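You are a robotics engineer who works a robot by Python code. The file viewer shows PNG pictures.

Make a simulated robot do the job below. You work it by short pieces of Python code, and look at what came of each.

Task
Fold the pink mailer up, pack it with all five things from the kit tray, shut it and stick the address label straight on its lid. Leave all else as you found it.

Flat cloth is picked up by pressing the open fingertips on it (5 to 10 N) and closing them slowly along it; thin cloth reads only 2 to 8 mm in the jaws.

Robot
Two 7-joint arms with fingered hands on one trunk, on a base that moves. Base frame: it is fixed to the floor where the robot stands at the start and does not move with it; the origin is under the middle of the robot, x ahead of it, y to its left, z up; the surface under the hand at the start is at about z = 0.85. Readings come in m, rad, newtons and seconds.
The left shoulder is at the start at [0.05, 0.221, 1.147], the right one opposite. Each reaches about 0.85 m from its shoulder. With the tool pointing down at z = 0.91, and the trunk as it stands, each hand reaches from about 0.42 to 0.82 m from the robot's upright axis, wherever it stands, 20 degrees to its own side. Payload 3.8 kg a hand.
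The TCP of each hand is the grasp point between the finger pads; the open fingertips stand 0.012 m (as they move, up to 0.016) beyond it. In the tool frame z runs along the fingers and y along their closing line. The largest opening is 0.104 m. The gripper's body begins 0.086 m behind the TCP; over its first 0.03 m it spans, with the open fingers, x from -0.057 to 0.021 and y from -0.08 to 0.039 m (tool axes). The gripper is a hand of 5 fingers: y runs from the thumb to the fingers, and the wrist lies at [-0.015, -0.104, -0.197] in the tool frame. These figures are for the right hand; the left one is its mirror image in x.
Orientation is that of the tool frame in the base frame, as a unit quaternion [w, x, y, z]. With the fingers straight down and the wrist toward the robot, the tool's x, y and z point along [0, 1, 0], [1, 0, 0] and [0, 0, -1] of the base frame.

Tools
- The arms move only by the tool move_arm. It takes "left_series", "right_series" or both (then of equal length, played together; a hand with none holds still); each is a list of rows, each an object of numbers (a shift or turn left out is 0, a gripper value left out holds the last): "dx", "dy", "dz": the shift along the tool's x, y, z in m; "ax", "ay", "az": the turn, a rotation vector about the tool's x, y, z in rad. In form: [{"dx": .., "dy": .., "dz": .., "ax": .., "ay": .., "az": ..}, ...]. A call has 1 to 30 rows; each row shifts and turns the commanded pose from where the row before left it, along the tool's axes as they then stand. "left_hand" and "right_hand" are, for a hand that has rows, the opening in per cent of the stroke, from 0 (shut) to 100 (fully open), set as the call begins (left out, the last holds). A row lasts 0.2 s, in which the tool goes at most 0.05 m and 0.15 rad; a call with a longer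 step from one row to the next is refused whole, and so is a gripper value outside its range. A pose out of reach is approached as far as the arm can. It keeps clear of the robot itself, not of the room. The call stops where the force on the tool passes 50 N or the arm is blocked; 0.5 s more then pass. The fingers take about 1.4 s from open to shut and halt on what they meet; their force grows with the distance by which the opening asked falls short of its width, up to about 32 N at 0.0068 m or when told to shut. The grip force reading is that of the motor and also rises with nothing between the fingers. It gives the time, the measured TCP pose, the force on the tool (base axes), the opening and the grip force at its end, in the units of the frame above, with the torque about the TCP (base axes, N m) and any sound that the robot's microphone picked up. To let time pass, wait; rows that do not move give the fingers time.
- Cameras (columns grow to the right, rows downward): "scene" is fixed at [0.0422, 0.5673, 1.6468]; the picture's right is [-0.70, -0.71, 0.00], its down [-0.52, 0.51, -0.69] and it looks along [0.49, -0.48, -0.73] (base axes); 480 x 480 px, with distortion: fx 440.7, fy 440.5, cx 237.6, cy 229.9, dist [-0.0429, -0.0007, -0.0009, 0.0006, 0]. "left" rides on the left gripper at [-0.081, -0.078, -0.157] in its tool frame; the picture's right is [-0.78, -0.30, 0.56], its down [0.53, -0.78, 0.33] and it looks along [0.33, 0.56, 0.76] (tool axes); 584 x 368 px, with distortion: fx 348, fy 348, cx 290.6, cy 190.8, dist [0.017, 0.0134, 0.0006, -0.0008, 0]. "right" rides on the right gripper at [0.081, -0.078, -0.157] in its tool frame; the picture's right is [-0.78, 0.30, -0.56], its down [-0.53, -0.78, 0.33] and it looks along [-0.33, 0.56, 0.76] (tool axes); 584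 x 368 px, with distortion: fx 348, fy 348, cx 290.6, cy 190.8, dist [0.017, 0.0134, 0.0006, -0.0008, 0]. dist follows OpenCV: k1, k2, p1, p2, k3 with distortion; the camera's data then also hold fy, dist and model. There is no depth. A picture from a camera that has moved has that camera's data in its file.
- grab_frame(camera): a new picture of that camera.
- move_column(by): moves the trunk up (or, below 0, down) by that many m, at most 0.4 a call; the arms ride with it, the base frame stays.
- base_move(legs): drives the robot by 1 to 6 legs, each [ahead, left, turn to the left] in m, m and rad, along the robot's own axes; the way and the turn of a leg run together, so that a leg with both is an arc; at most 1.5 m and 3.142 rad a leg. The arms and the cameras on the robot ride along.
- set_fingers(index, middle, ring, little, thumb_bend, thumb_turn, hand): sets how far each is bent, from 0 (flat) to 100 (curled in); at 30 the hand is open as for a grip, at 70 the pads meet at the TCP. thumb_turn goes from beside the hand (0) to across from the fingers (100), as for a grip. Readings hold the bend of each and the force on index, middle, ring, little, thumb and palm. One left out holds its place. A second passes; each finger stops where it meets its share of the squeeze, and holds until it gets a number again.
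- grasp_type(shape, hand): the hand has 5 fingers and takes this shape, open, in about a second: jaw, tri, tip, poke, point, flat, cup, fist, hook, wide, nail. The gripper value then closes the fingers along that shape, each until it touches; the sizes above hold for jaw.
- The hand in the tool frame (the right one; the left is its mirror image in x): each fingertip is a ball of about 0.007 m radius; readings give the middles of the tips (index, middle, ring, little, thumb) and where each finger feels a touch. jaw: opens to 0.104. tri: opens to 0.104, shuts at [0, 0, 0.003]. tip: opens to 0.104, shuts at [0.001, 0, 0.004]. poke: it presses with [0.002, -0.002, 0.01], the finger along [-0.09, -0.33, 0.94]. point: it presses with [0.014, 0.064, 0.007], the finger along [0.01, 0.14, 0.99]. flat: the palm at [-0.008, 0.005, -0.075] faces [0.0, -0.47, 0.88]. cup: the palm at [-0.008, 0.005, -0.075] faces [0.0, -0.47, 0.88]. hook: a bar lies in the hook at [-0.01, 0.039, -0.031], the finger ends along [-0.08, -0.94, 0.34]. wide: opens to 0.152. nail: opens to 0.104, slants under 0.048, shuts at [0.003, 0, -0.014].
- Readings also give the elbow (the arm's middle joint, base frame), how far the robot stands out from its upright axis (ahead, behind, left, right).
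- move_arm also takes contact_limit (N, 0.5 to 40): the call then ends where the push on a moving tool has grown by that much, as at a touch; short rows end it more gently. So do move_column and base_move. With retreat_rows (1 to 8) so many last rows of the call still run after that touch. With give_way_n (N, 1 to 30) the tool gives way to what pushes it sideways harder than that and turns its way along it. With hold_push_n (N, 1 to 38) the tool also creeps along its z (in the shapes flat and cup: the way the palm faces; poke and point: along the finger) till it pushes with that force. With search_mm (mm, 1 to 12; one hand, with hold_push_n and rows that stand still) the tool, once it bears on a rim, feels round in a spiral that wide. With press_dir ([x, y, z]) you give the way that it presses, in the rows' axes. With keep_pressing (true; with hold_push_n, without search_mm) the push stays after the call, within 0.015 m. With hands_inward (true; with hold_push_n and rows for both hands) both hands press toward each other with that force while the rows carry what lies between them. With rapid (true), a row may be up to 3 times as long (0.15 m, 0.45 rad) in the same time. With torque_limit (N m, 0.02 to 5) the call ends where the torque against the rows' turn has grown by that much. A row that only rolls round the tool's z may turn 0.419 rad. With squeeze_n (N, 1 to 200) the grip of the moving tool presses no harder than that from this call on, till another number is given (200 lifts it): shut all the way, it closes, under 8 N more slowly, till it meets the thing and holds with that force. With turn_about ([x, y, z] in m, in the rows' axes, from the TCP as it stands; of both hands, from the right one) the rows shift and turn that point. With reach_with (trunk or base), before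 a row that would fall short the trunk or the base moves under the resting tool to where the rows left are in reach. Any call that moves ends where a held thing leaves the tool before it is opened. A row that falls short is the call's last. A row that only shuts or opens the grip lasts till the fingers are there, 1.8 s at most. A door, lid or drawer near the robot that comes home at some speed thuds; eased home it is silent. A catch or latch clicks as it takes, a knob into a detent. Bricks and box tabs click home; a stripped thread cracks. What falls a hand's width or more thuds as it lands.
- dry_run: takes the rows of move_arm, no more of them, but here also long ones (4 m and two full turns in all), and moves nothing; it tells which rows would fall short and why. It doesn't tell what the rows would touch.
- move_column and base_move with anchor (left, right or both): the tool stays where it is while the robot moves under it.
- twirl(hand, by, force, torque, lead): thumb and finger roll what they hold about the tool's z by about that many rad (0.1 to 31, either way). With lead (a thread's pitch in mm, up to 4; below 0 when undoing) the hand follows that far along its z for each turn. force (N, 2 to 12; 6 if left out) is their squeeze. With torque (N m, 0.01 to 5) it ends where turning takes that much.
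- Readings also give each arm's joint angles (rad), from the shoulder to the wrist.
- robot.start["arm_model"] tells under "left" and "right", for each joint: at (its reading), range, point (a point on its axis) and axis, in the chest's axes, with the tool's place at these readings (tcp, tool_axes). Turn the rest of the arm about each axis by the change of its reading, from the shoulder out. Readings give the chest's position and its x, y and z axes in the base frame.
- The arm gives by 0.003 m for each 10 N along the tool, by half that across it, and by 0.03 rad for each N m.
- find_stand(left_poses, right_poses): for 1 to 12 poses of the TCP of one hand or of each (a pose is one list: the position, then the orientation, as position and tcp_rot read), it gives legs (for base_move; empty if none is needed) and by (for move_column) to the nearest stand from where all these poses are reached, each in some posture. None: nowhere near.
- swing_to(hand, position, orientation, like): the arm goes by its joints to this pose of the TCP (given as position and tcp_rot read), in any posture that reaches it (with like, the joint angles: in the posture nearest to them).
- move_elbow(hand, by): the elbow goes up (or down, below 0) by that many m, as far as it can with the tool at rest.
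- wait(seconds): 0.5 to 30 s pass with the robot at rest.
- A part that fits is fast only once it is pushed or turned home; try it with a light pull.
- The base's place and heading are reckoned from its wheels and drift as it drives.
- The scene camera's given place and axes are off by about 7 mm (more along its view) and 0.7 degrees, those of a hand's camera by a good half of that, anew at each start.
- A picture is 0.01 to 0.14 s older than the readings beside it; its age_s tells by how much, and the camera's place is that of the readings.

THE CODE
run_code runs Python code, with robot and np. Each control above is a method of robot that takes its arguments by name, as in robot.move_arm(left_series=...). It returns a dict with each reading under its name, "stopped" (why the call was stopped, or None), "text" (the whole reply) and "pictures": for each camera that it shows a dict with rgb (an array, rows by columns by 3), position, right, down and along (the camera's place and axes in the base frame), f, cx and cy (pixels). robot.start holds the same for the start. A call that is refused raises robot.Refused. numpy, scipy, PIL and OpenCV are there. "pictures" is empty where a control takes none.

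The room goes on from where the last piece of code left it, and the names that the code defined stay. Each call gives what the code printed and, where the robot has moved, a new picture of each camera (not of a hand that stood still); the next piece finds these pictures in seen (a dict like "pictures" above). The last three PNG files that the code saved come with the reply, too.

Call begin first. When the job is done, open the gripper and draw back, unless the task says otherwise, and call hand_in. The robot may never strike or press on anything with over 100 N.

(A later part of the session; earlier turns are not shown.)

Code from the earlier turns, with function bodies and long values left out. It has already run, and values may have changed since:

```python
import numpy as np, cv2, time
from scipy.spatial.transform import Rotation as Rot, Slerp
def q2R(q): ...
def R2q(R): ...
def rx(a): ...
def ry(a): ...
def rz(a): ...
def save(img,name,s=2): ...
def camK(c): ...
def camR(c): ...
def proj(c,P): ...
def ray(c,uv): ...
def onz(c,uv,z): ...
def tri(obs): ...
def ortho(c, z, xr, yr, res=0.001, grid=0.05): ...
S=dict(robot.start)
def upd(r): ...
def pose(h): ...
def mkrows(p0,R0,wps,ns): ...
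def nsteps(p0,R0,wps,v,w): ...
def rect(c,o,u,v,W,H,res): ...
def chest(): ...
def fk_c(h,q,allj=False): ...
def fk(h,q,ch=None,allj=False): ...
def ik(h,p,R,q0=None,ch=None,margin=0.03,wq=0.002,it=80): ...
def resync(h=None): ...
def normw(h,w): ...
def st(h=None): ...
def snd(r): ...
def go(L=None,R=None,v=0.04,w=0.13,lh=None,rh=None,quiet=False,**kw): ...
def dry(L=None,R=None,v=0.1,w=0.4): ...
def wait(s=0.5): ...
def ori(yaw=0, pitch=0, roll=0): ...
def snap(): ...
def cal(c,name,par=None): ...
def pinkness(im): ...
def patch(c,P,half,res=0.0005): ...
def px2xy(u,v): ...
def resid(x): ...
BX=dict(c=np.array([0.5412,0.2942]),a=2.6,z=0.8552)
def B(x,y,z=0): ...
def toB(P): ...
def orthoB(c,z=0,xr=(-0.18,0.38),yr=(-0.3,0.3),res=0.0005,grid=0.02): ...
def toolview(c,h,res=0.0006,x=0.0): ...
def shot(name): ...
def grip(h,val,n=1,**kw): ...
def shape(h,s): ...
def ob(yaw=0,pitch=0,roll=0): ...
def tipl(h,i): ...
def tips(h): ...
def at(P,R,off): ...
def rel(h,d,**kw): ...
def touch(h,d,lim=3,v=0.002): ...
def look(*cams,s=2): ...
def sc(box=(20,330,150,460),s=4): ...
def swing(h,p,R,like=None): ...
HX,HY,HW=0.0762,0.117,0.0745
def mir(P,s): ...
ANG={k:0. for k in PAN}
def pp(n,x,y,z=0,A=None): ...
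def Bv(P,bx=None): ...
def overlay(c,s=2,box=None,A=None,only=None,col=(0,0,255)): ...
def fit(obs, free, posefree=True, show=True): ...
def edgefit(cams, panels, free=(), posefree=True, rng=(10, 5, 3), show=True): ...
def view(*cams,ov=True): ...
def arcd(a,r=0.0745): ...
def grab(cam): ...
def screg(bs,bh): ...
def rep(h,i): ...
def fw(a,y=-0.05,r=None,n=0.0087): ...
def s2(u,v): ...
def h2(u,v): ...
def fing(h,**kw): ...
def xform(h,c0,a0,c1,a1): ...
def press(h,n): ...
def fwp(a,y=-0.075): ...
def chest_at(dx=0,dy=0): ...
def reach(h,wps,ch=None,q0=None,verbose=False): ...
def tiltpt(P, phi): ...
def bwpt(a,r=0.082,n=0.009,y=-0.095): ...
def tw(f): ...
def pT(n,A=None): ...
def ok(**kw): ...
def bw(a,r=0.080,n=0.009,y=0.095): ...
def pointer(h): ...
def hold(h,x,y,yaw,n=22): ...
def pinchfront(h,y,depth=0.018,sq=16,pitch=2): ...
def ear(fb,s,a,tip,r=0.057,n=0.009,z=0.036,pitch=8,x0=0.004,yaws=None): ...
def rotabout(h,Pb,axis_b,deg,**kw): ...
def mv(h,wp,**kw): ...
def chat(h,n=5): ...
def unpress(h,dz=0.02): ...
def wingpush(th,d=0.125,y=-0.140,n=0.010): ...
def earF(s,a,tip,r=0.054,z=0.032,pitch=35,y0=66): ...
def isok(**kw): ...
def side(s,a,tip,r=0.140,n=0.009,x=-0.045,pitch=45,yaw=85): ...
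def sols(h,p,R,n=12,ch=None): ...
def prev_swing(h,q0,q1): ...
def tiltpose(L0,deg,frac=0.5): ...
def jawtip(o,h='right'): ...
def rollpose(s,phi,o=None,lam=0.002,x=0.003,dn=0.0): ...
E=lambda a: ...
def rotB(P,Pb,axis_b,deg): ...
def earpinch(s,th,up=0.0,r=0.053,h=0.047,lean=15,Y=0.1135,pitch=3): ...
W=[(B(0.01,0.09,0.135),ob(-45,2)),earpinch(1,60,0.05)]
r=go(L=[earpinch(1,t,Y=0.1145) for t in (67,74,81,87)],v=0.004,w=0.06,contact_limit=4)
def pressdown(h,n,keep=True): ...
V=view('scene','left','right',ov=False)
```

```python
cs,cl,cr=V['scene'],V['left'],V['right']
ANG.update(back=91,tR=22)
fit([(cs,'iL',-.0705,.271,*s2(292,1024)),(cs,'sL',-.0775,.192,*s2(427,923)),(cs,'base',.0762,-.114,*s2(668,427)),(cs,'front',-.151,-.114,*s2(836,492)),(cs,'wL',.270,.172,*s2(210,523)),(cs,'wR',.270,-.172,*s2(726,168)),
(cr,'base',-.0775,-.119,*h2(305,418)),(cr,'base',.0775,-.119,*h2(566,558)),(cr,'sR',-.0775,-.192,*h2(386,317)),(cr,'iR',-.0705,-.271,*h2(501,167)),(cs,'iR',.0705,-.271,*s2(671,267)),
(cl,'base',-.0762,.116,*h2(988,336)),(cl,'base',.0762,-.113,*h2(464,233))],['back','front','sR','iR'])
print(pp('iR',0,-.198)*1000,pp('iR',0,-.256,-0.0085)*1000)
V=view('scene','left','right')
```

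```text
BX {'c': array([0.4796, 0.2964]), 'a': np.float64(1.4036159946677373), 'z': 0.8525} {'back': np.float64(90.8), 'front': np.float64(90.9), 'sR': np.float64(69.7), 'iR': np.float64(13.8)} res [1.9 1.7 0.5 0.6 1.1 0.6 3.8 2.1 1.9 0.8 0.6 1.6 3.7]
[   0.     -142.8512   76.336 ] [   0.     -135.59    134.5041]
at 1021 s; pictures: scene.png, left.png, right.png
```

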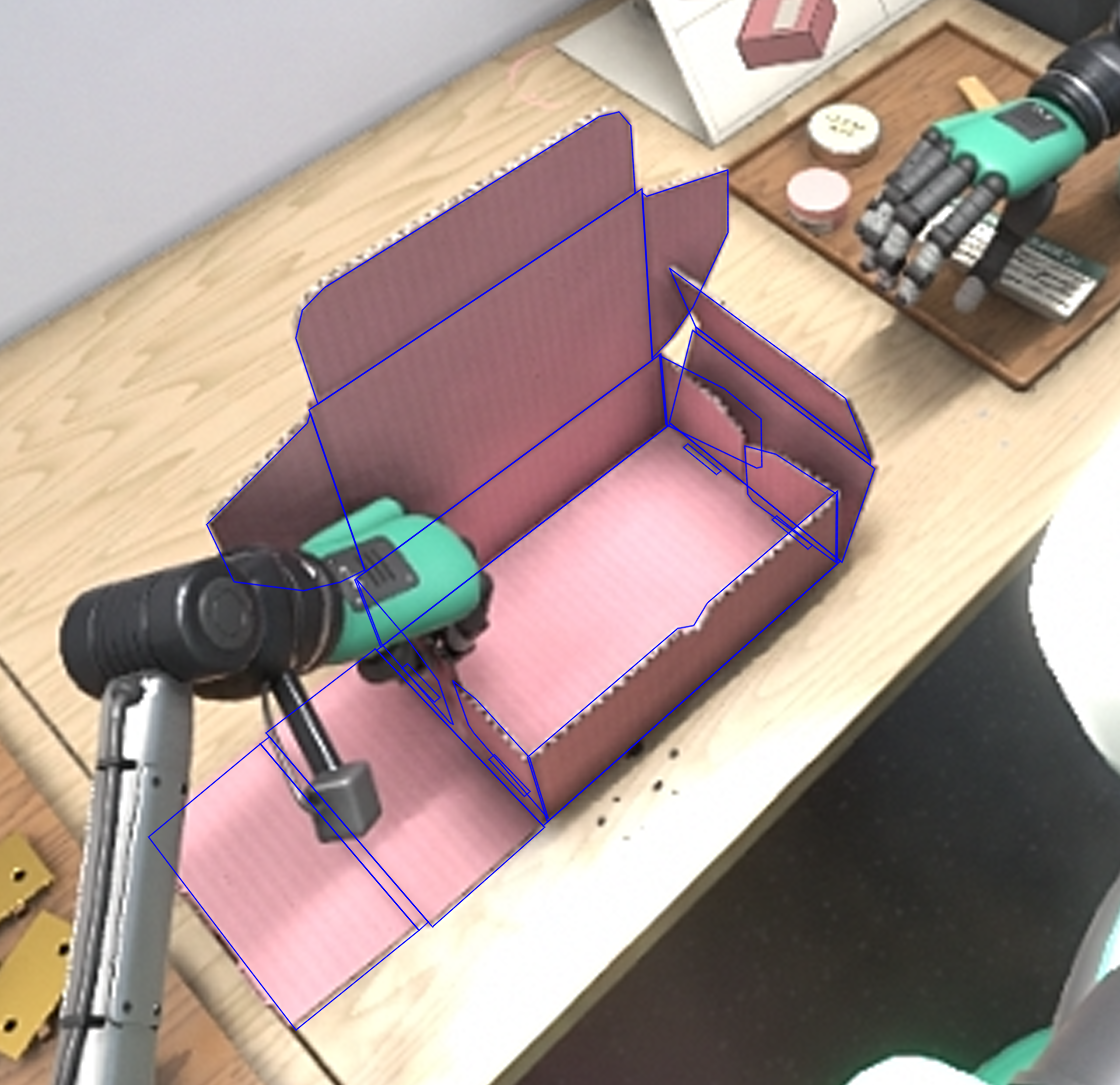

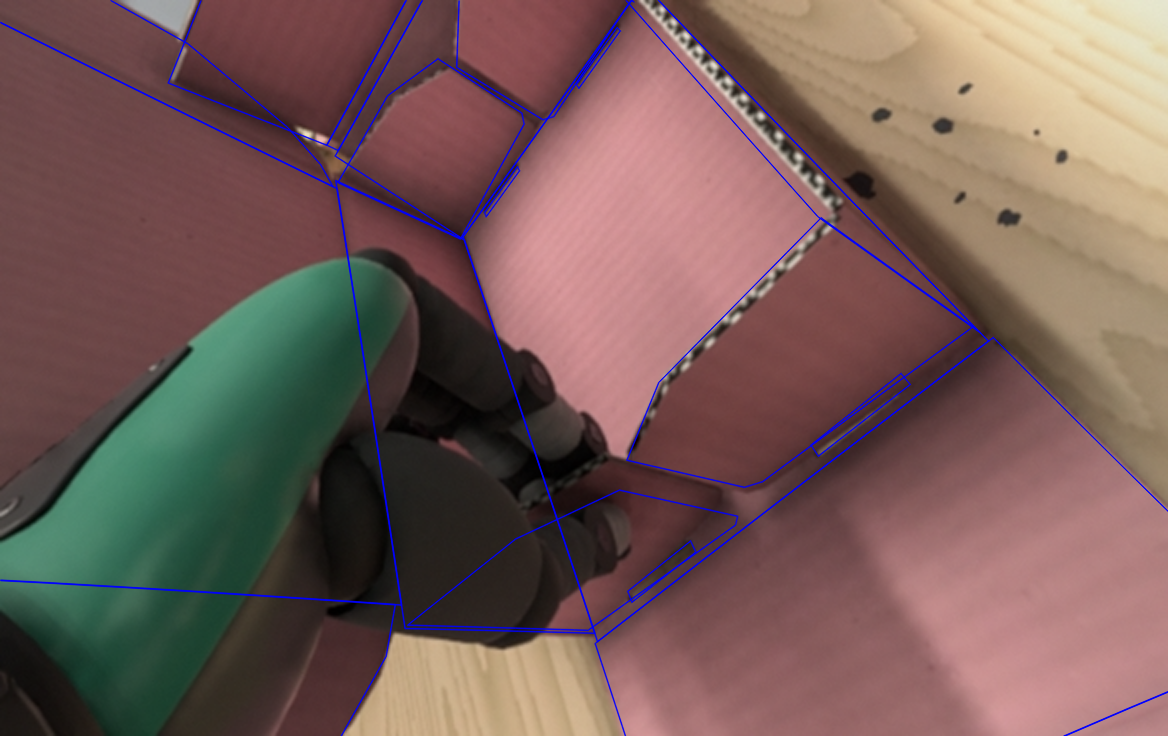

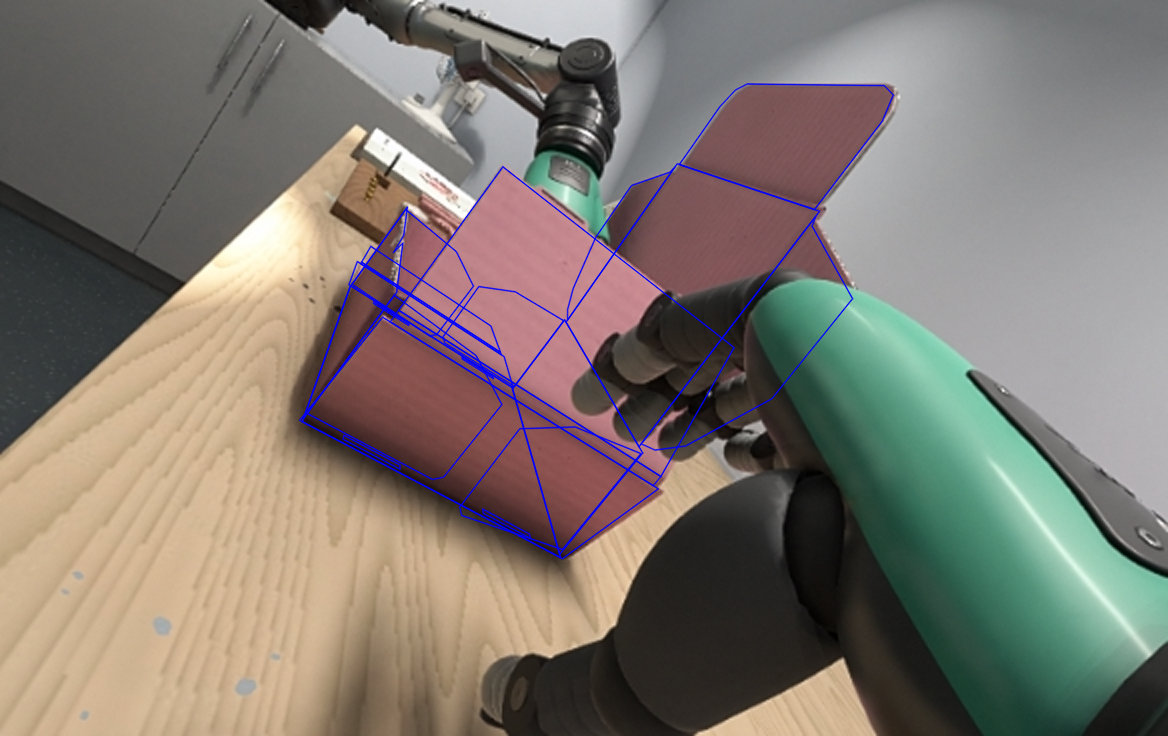

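```python
resync('right')
RP=lambda ph,o=None,**k: rollpose(-1,ph,o=o,x=-0.006,**k)
P1=at(B(-0.006,-0.165,0.135),ob(90,42),jawtip(0.7))
ok(R=[P1,RP(15)[0],RP(60)[0],RP(120)[0],RP(180)[0]])
go(R=[P1],v=0.02,quiet=True); resync('right')
r=go(R=[RP(0)[0],RP(20)[0]],v=0.006,quiet=True,contact_limit=4); wait(0.5); rep('right',0)
for ph in (40,55,68,80):
    r=go(R=[RP(ph-7)[0],RP(ph)[0]],v=0.006,quiet=True,contact_limit=3); wait(0.5); print(ph,end=' '); rep('right',0)
    if r['stopped']: break
ANG.update(sR=91,tR=40,iR=40,ebR=90)
V=view('scene','left','right')
```

```text
R ball [ -15.6 -102.4  139.2] touch None F [-0.1 -0.5  0.1] [0.0, 0.4, 0.0, 0.1, 0.1, 0.0]
40 R ball [-13.1 -83.3 131.4] touch None F [ 0.1 -1.   0.6] [0.0, 0.8, 0.1, 0.1, 0.0, 0.1]
55 R ball [-13.1 -71.6 121.8] touch None F [ 0.5 -0.6  0.9] [0.0, 1.2, 0.1, 0.0, 0.0, 0.1]
68 R ball [-12.4 -62.8 110.6] touch None F [ 0.1 -0.8  1.2] [0.0, 1.5, 0.1, 0.0, 0.1, 0.1]
80 R ball [-12.8 -57.4  99.9] touch None F [ 0.1 -0.9  2. ] [0.0, 1.9, 0.0, 0.0, 0.0, 0.0]
at 1033 s; pictures: scene, right, scene.png, left.png, right.png
```

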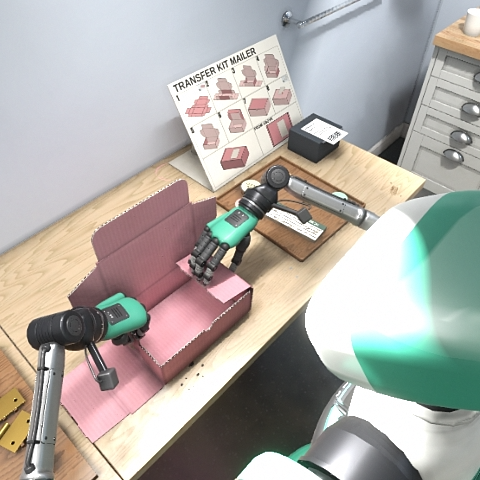

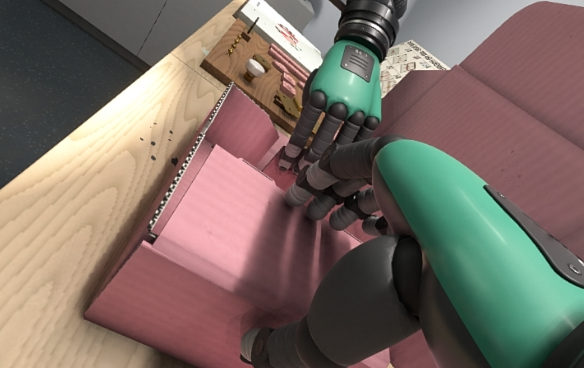

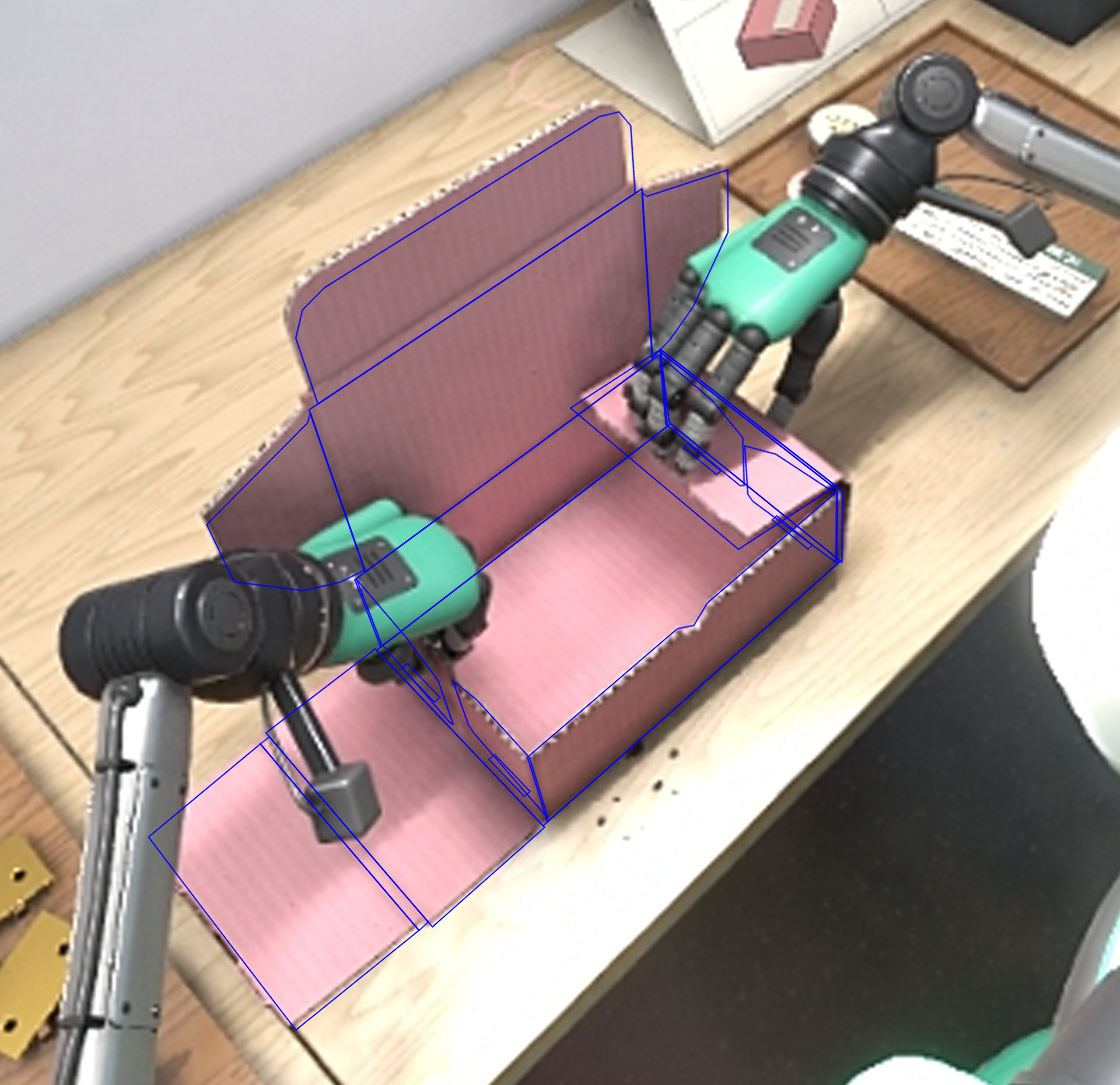

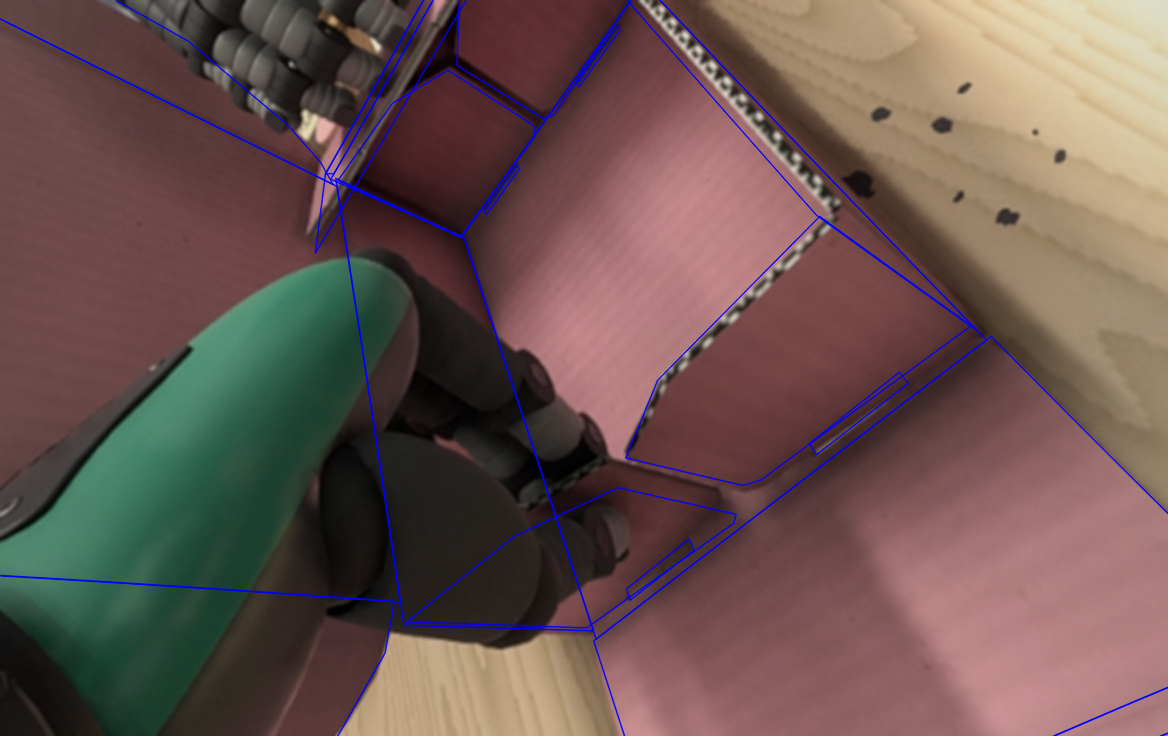

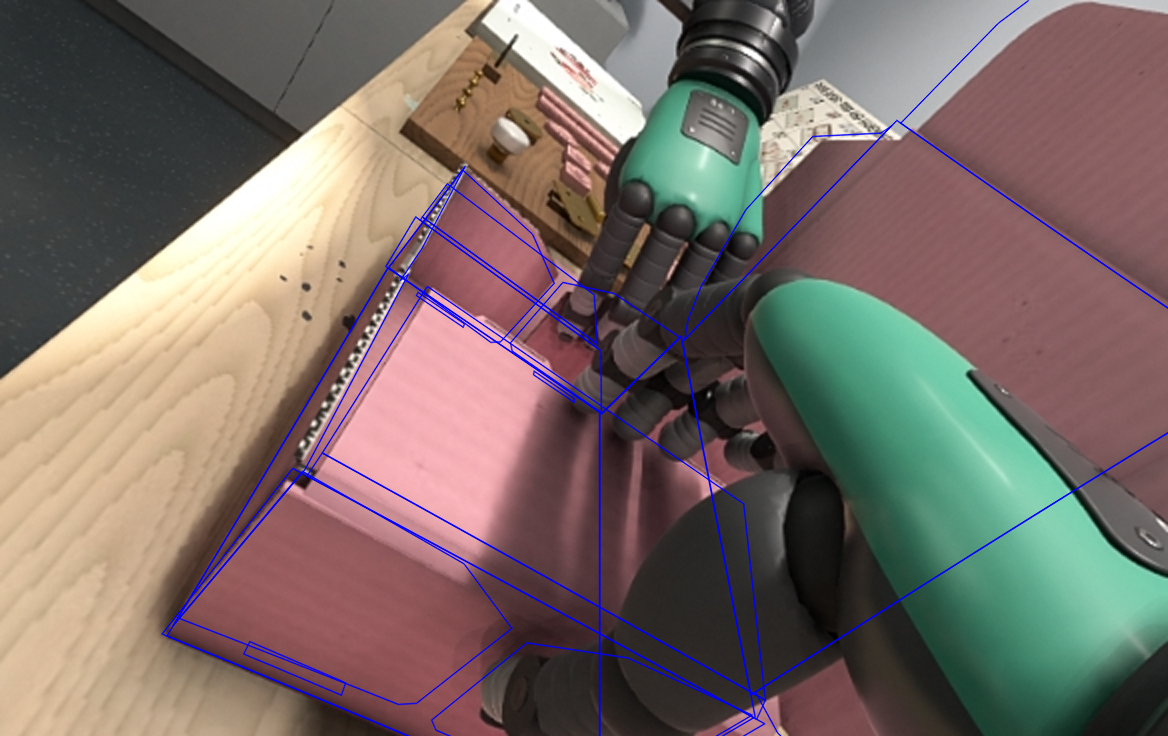

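```python
def rstep(h,ph,o,**k):
    P,o=RP(ph,o=o,**k); r=go(**{('R' if h=='right' else 'L'):[P],h[0]+'h':o*100},v=0.004,w=0.05,quiet=True); wait(0.5)
    T=tips(h); print(ph,'o %.2f'%o,'F',(np.array(S[h+'_mean force'])@rz(BX['a'])).round(1),S[h+'_finger forces'],'mid',(T[1]*1000).round(1),'th',(T[4]*1000).round(1),'gap',S[h+'_finger_gap'])
    return r
for ph,o in ((83,0.655),(90,0.615),(100,0.58),(110,0.545),(120,0.51)):
    rstep('right',ph,o)
ANG.update(sR=90,tR=60,iR=60)
V=view('scene','left','right')
```

```text
83 o 0.66 F [ 0.  -2.2 -0. ] [1.4, 0.1, 0.1, 0.0, 1.1, 0.1] mid [  4.2 -61.   94.7] th [  -6.5 -126.5   64.5] gap 0.0535
90 o 0.61 F [-0.1 -0.7  1.4] [0.1, 1.5, 0.0, 0.0, 0.0, 0.0] mid [  2.7 -52.   90.5] th [  -8.  -127.3   61.3] gap 0.0647
100 o 0.58 F [-0.5 -4.2  2.6] [1.5, 0.0, 0.0, 0.0, 2.4, 0.0] mid [  3.9 -58.6  77.8] th [  -8.8 -124.    57.9] gap 0.0522
110 o 0.55 F [ 0.3 -0.6  2.1] [0.0, 1.9, 0.1, 0.0, 0.5, 0.0] mid [  5.6 -54.1  69.2] th [  -6.2 -125.4   51.3] gap 0.0567
120 o 0.51 F [ 0.2 -1.7  3.5] [1.1, 0.1, 0.4, 0.0, 1.7, 0.1] mid [  5.2 -58.9  60.4] th [  -5.8 -124.7   48.3] gap 0.0511
at 1040 s; pictures: scene, right, scene.png, left.png, right.png
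```

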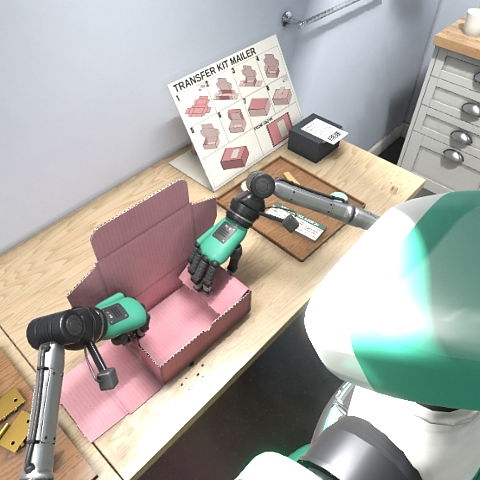

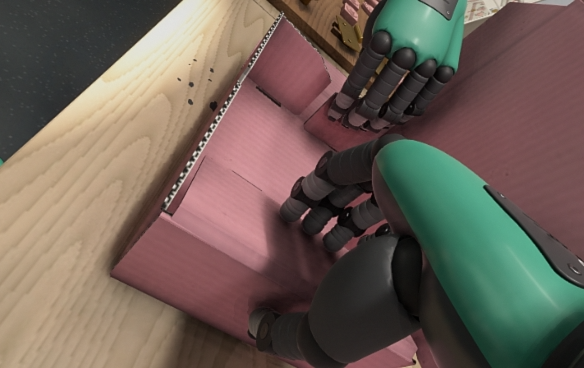

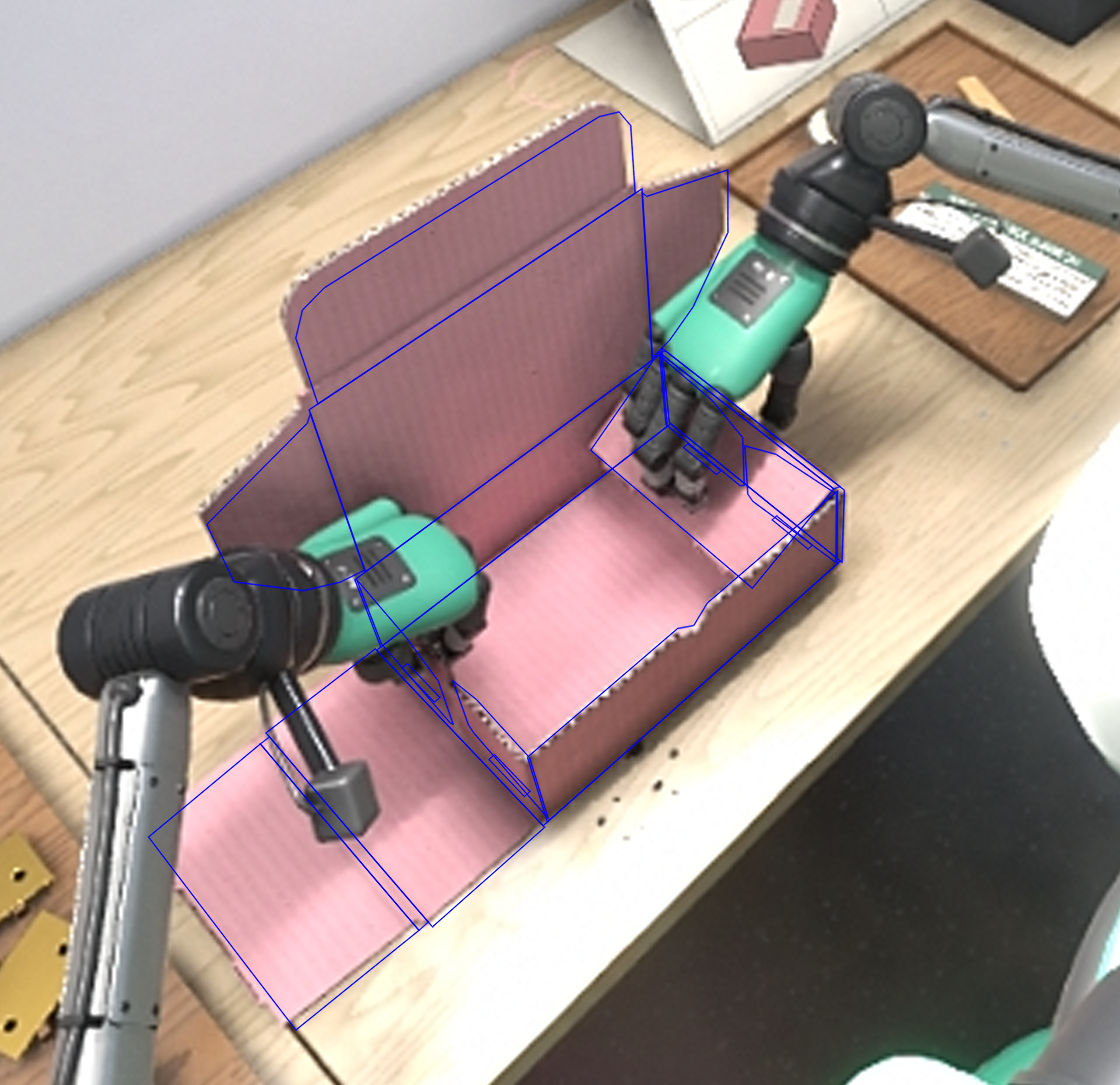

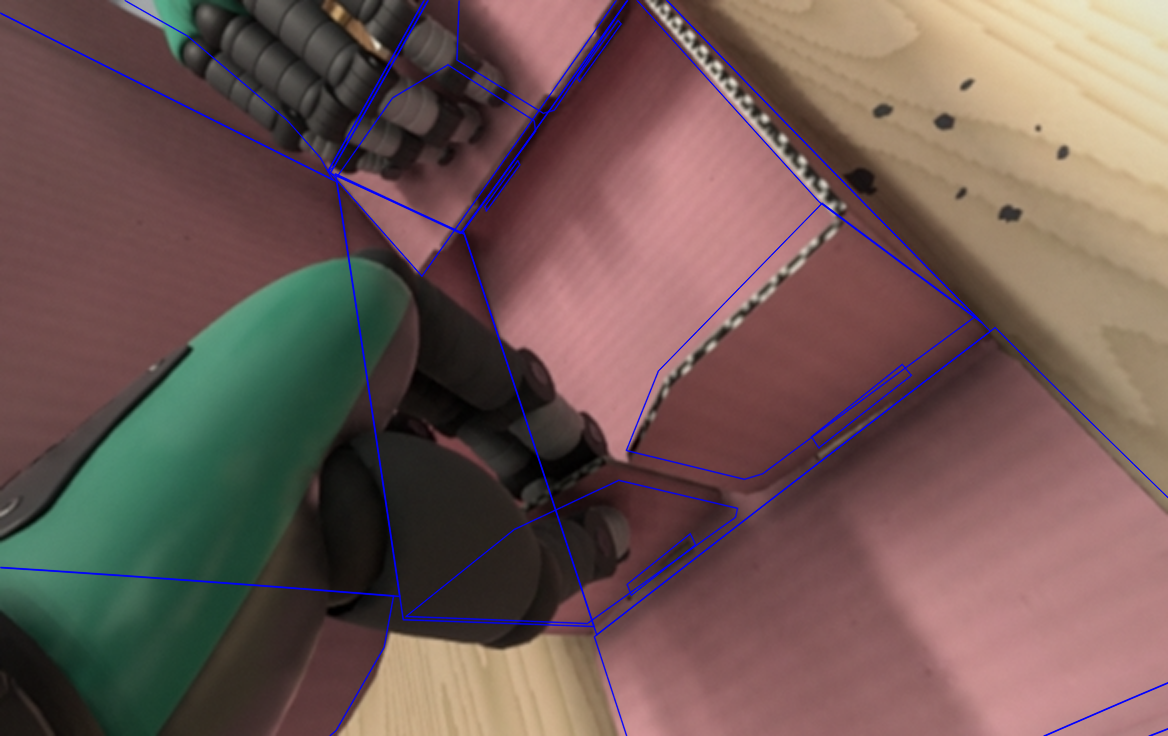

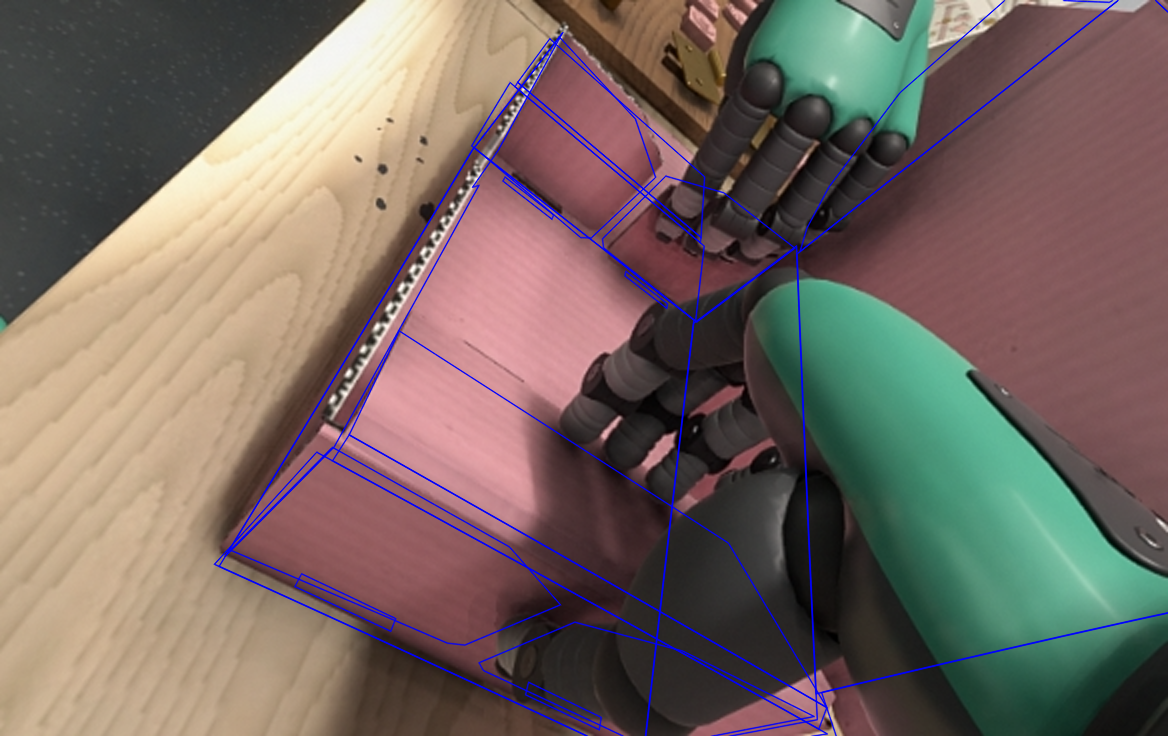

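```python
for ph,o in ((128,0.47),(136,0.425),(144,0.375),(151,0.325),(158,0.275),(164,0.225)):
    rstep('right',ph,o)
ANG.update(sR=90,tR=82,iR=82)
V=view('scene','left','right',ov=False)
```

```text
128 o 0.47 F [ 0.9 -1.6  3. ] [1.4, 0.2, 0.3, 0.0, 1.8, 0.1] mid [  3.  -64.2  52. ] th [  -7.7 -124.7   44.7] gap 0.046
136 o 0.42 F [-0.7 -1.   2.8] [0.8, 0.1, 0.7, 0.0, 1.3, 0.1] mid [  3.4 -66.   46.2] th [  -7.3 -124.5   41.3] gap 0.0433
144 o 0.38 F [-0.  -2.3  3.5] [1.2, 0.0, 0.1, 0.1, 1.6, 0.0] mid [  4.8 -72.   38.7] th [  -6.1 -124.6   35.1] gap 0.0374
151 o 0.33 F [-0.5 -1.9  2.9] [1.0, 0.1, 0.0, 0.1, 1.9, 0.0] mid [  4.2 -75.5  37.3] th [  -6.8 -123.5   34.9] gap 0.034
158 o 0.28 F [-0.3 -1.4  2. ] [1.0, 0.0, 0.0, 0.0, 1.2, 0.0] mid [  3.1 -81.8  33.4] th [  -8.4 -123.6   33.1] gap 0.0282
164 o 0.23 F [-0.6 -2.1  1.4] [1.0, 0.1, 0.1, 0.0, 1.1, 0.0] mid [  5.4 -88.6  32. ] th [  -5.9 -123.3   31.2] gap 0.0227
at 1049 s; pictures: scene, right, scene.png, left.png, right.png
```

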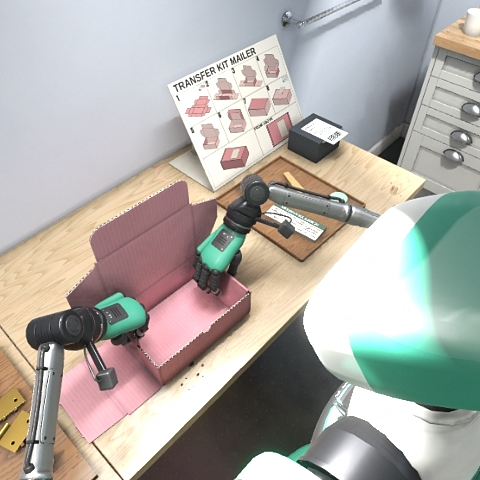

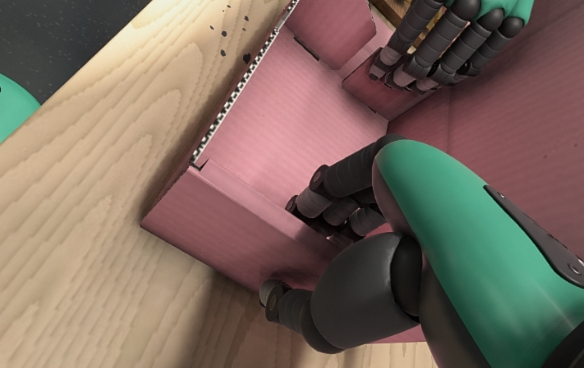

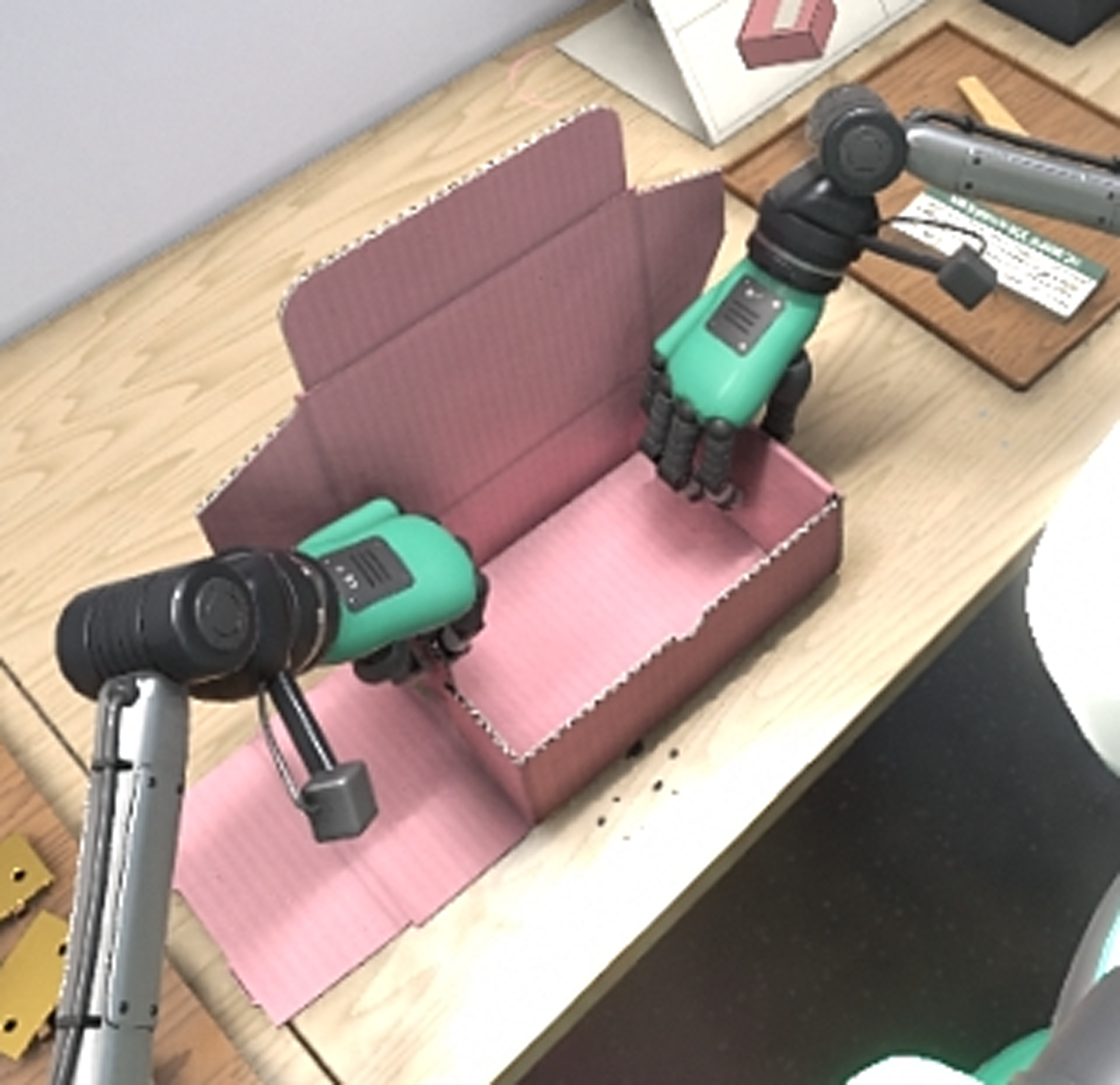

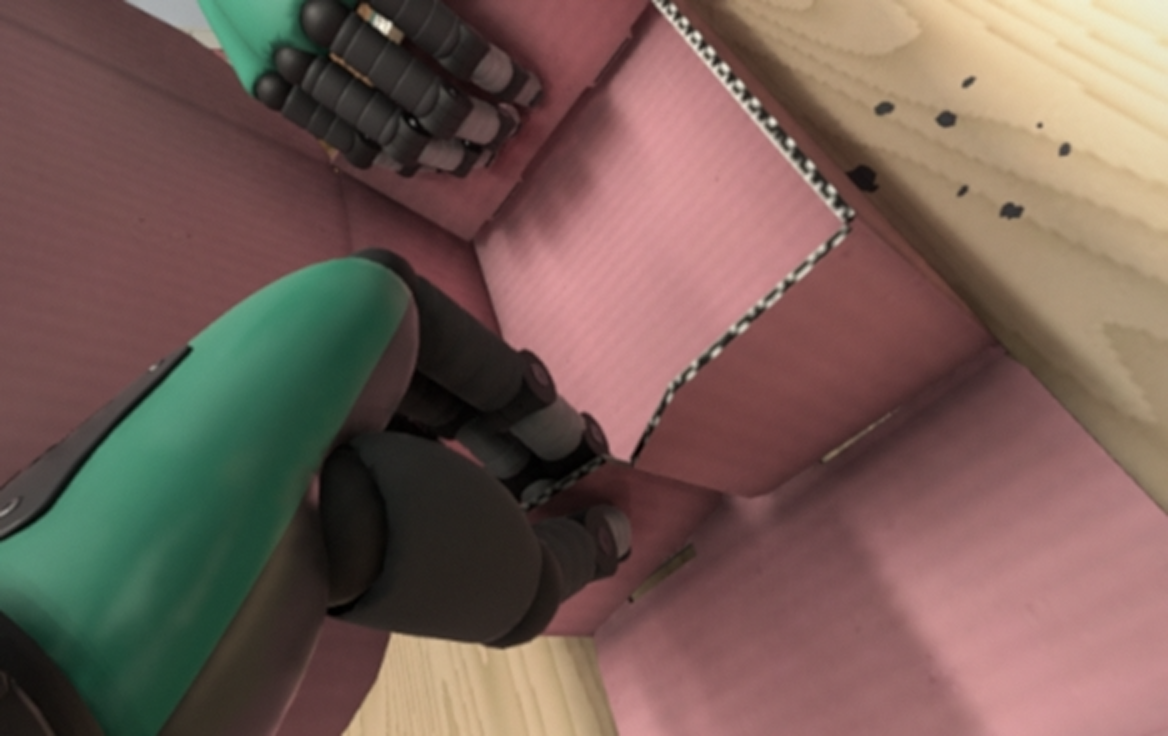

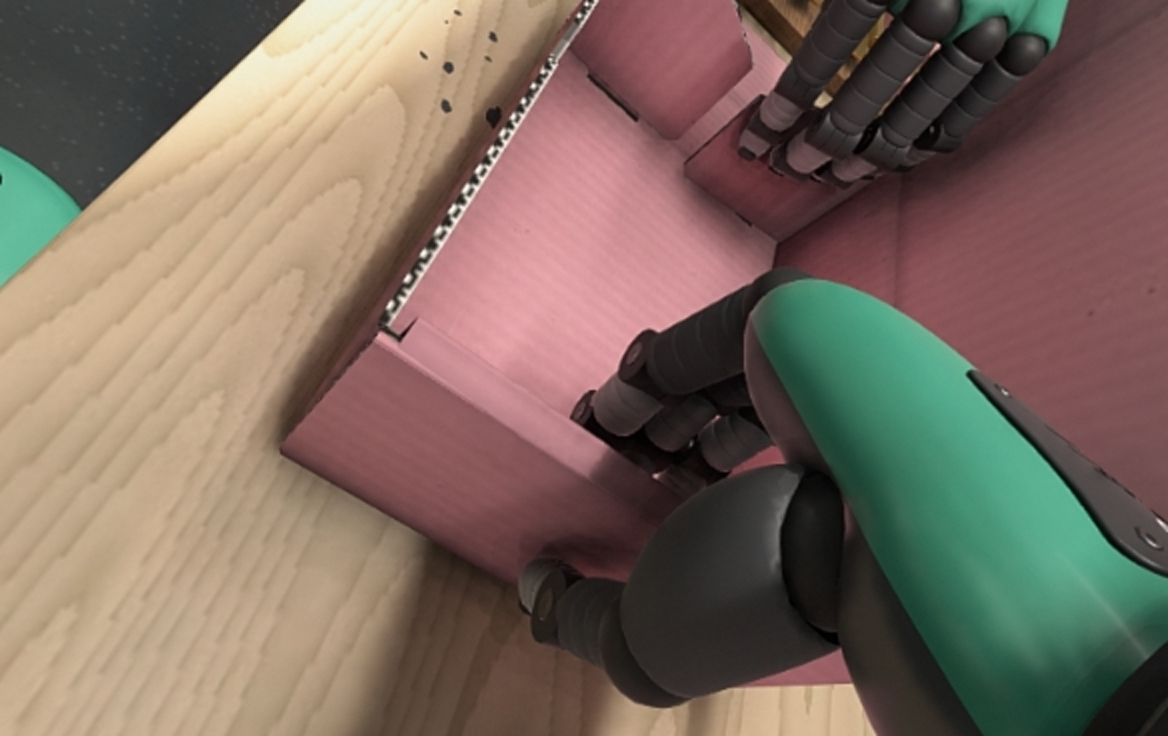

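```python
for ph,o in ((169,0.185),(174,0.14),(179,0.10)):
    r=rstep('right',ph,o)
r=grip('right',0,n=3,squeeze_n=15); print(r['text'][-900:])
V=view('scene','left','right',ov=False)
```

```text
169 o 0.18 F [-0.5 -2.6  1.6] [1.0, 0.0, 0.1, 0.0, 1.6, 0.0] mid [  5.5 -91.7  29.7] th [  -6.2 -123.4   29.9] gap 0.0195
174 o 0.14 F [-0.5 -3.2  1. ] [1.6, 0.1, 0.0, 0.0, 3.6, 0.1] mid [  4.4 -97.6  27.7] th [  -6.8 -122.9   28.5] gap 0.0122
179 o 0.10 F [-0.2 -2.   0.3] [5.4, 1.5, 0.0, 0.2, 7.9, 0.0] mid [   3.9 -101.3   27.6] th [  -6.3 -121.3   29. ] gap 0.0116
2, -0.03]
right_finger_gap: 0.0098
right_finger_force: 15.1
right_shape: jaw
right_bend: [69.0, 69.0, 67.0, 70.0, 67.0, 100.0]
right_finger forces: [7.0, 2.9, 0.0, 0.4, 11.0, 0.0]
right_fingertips: [[0.0045, 0.0087, 0.0033], [-0.0111, 0.0103, 0.0039], [-0.0278, 0.0118, 0.0001], [-0.0434, 0.0101, -0.0123], [-0.0008, -0.0094, 0.0014]]
right_touch: [[0.0046, 0.0049, 0.0034], [-0.0114, 0.0054, 0.0027], -, [-0.0429, 0.0042, -0.0128], [0.0001, -0.0032, 0.0023]]
right_joint angles: [0.944, 0.742, -0.768, 1.761, 1.541, -1.408, -0.815]
right_elbow: [0.2394, -0.1168, 1.0003]
right joints allow a turn about the tool's z of: [2.094, -2.443]
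trunk travel left (down, up): [-0.223, 0.234]
robot x, y, heading: [-0.0021, 0.2785, 0.031]
stands out: [0.556, 0.351, 0.504, 0.484]
chest position: [0.0114, 0.2776, 1.1503]
chest axes: [[0.9893, 0.0296, -0.1426], [-0.0299, 0.9996, 0.0], [0.1426, 0.0042, 0.9898]]
at 1054 s; pictures: scene, right, scene.png, left.png, right.png
```

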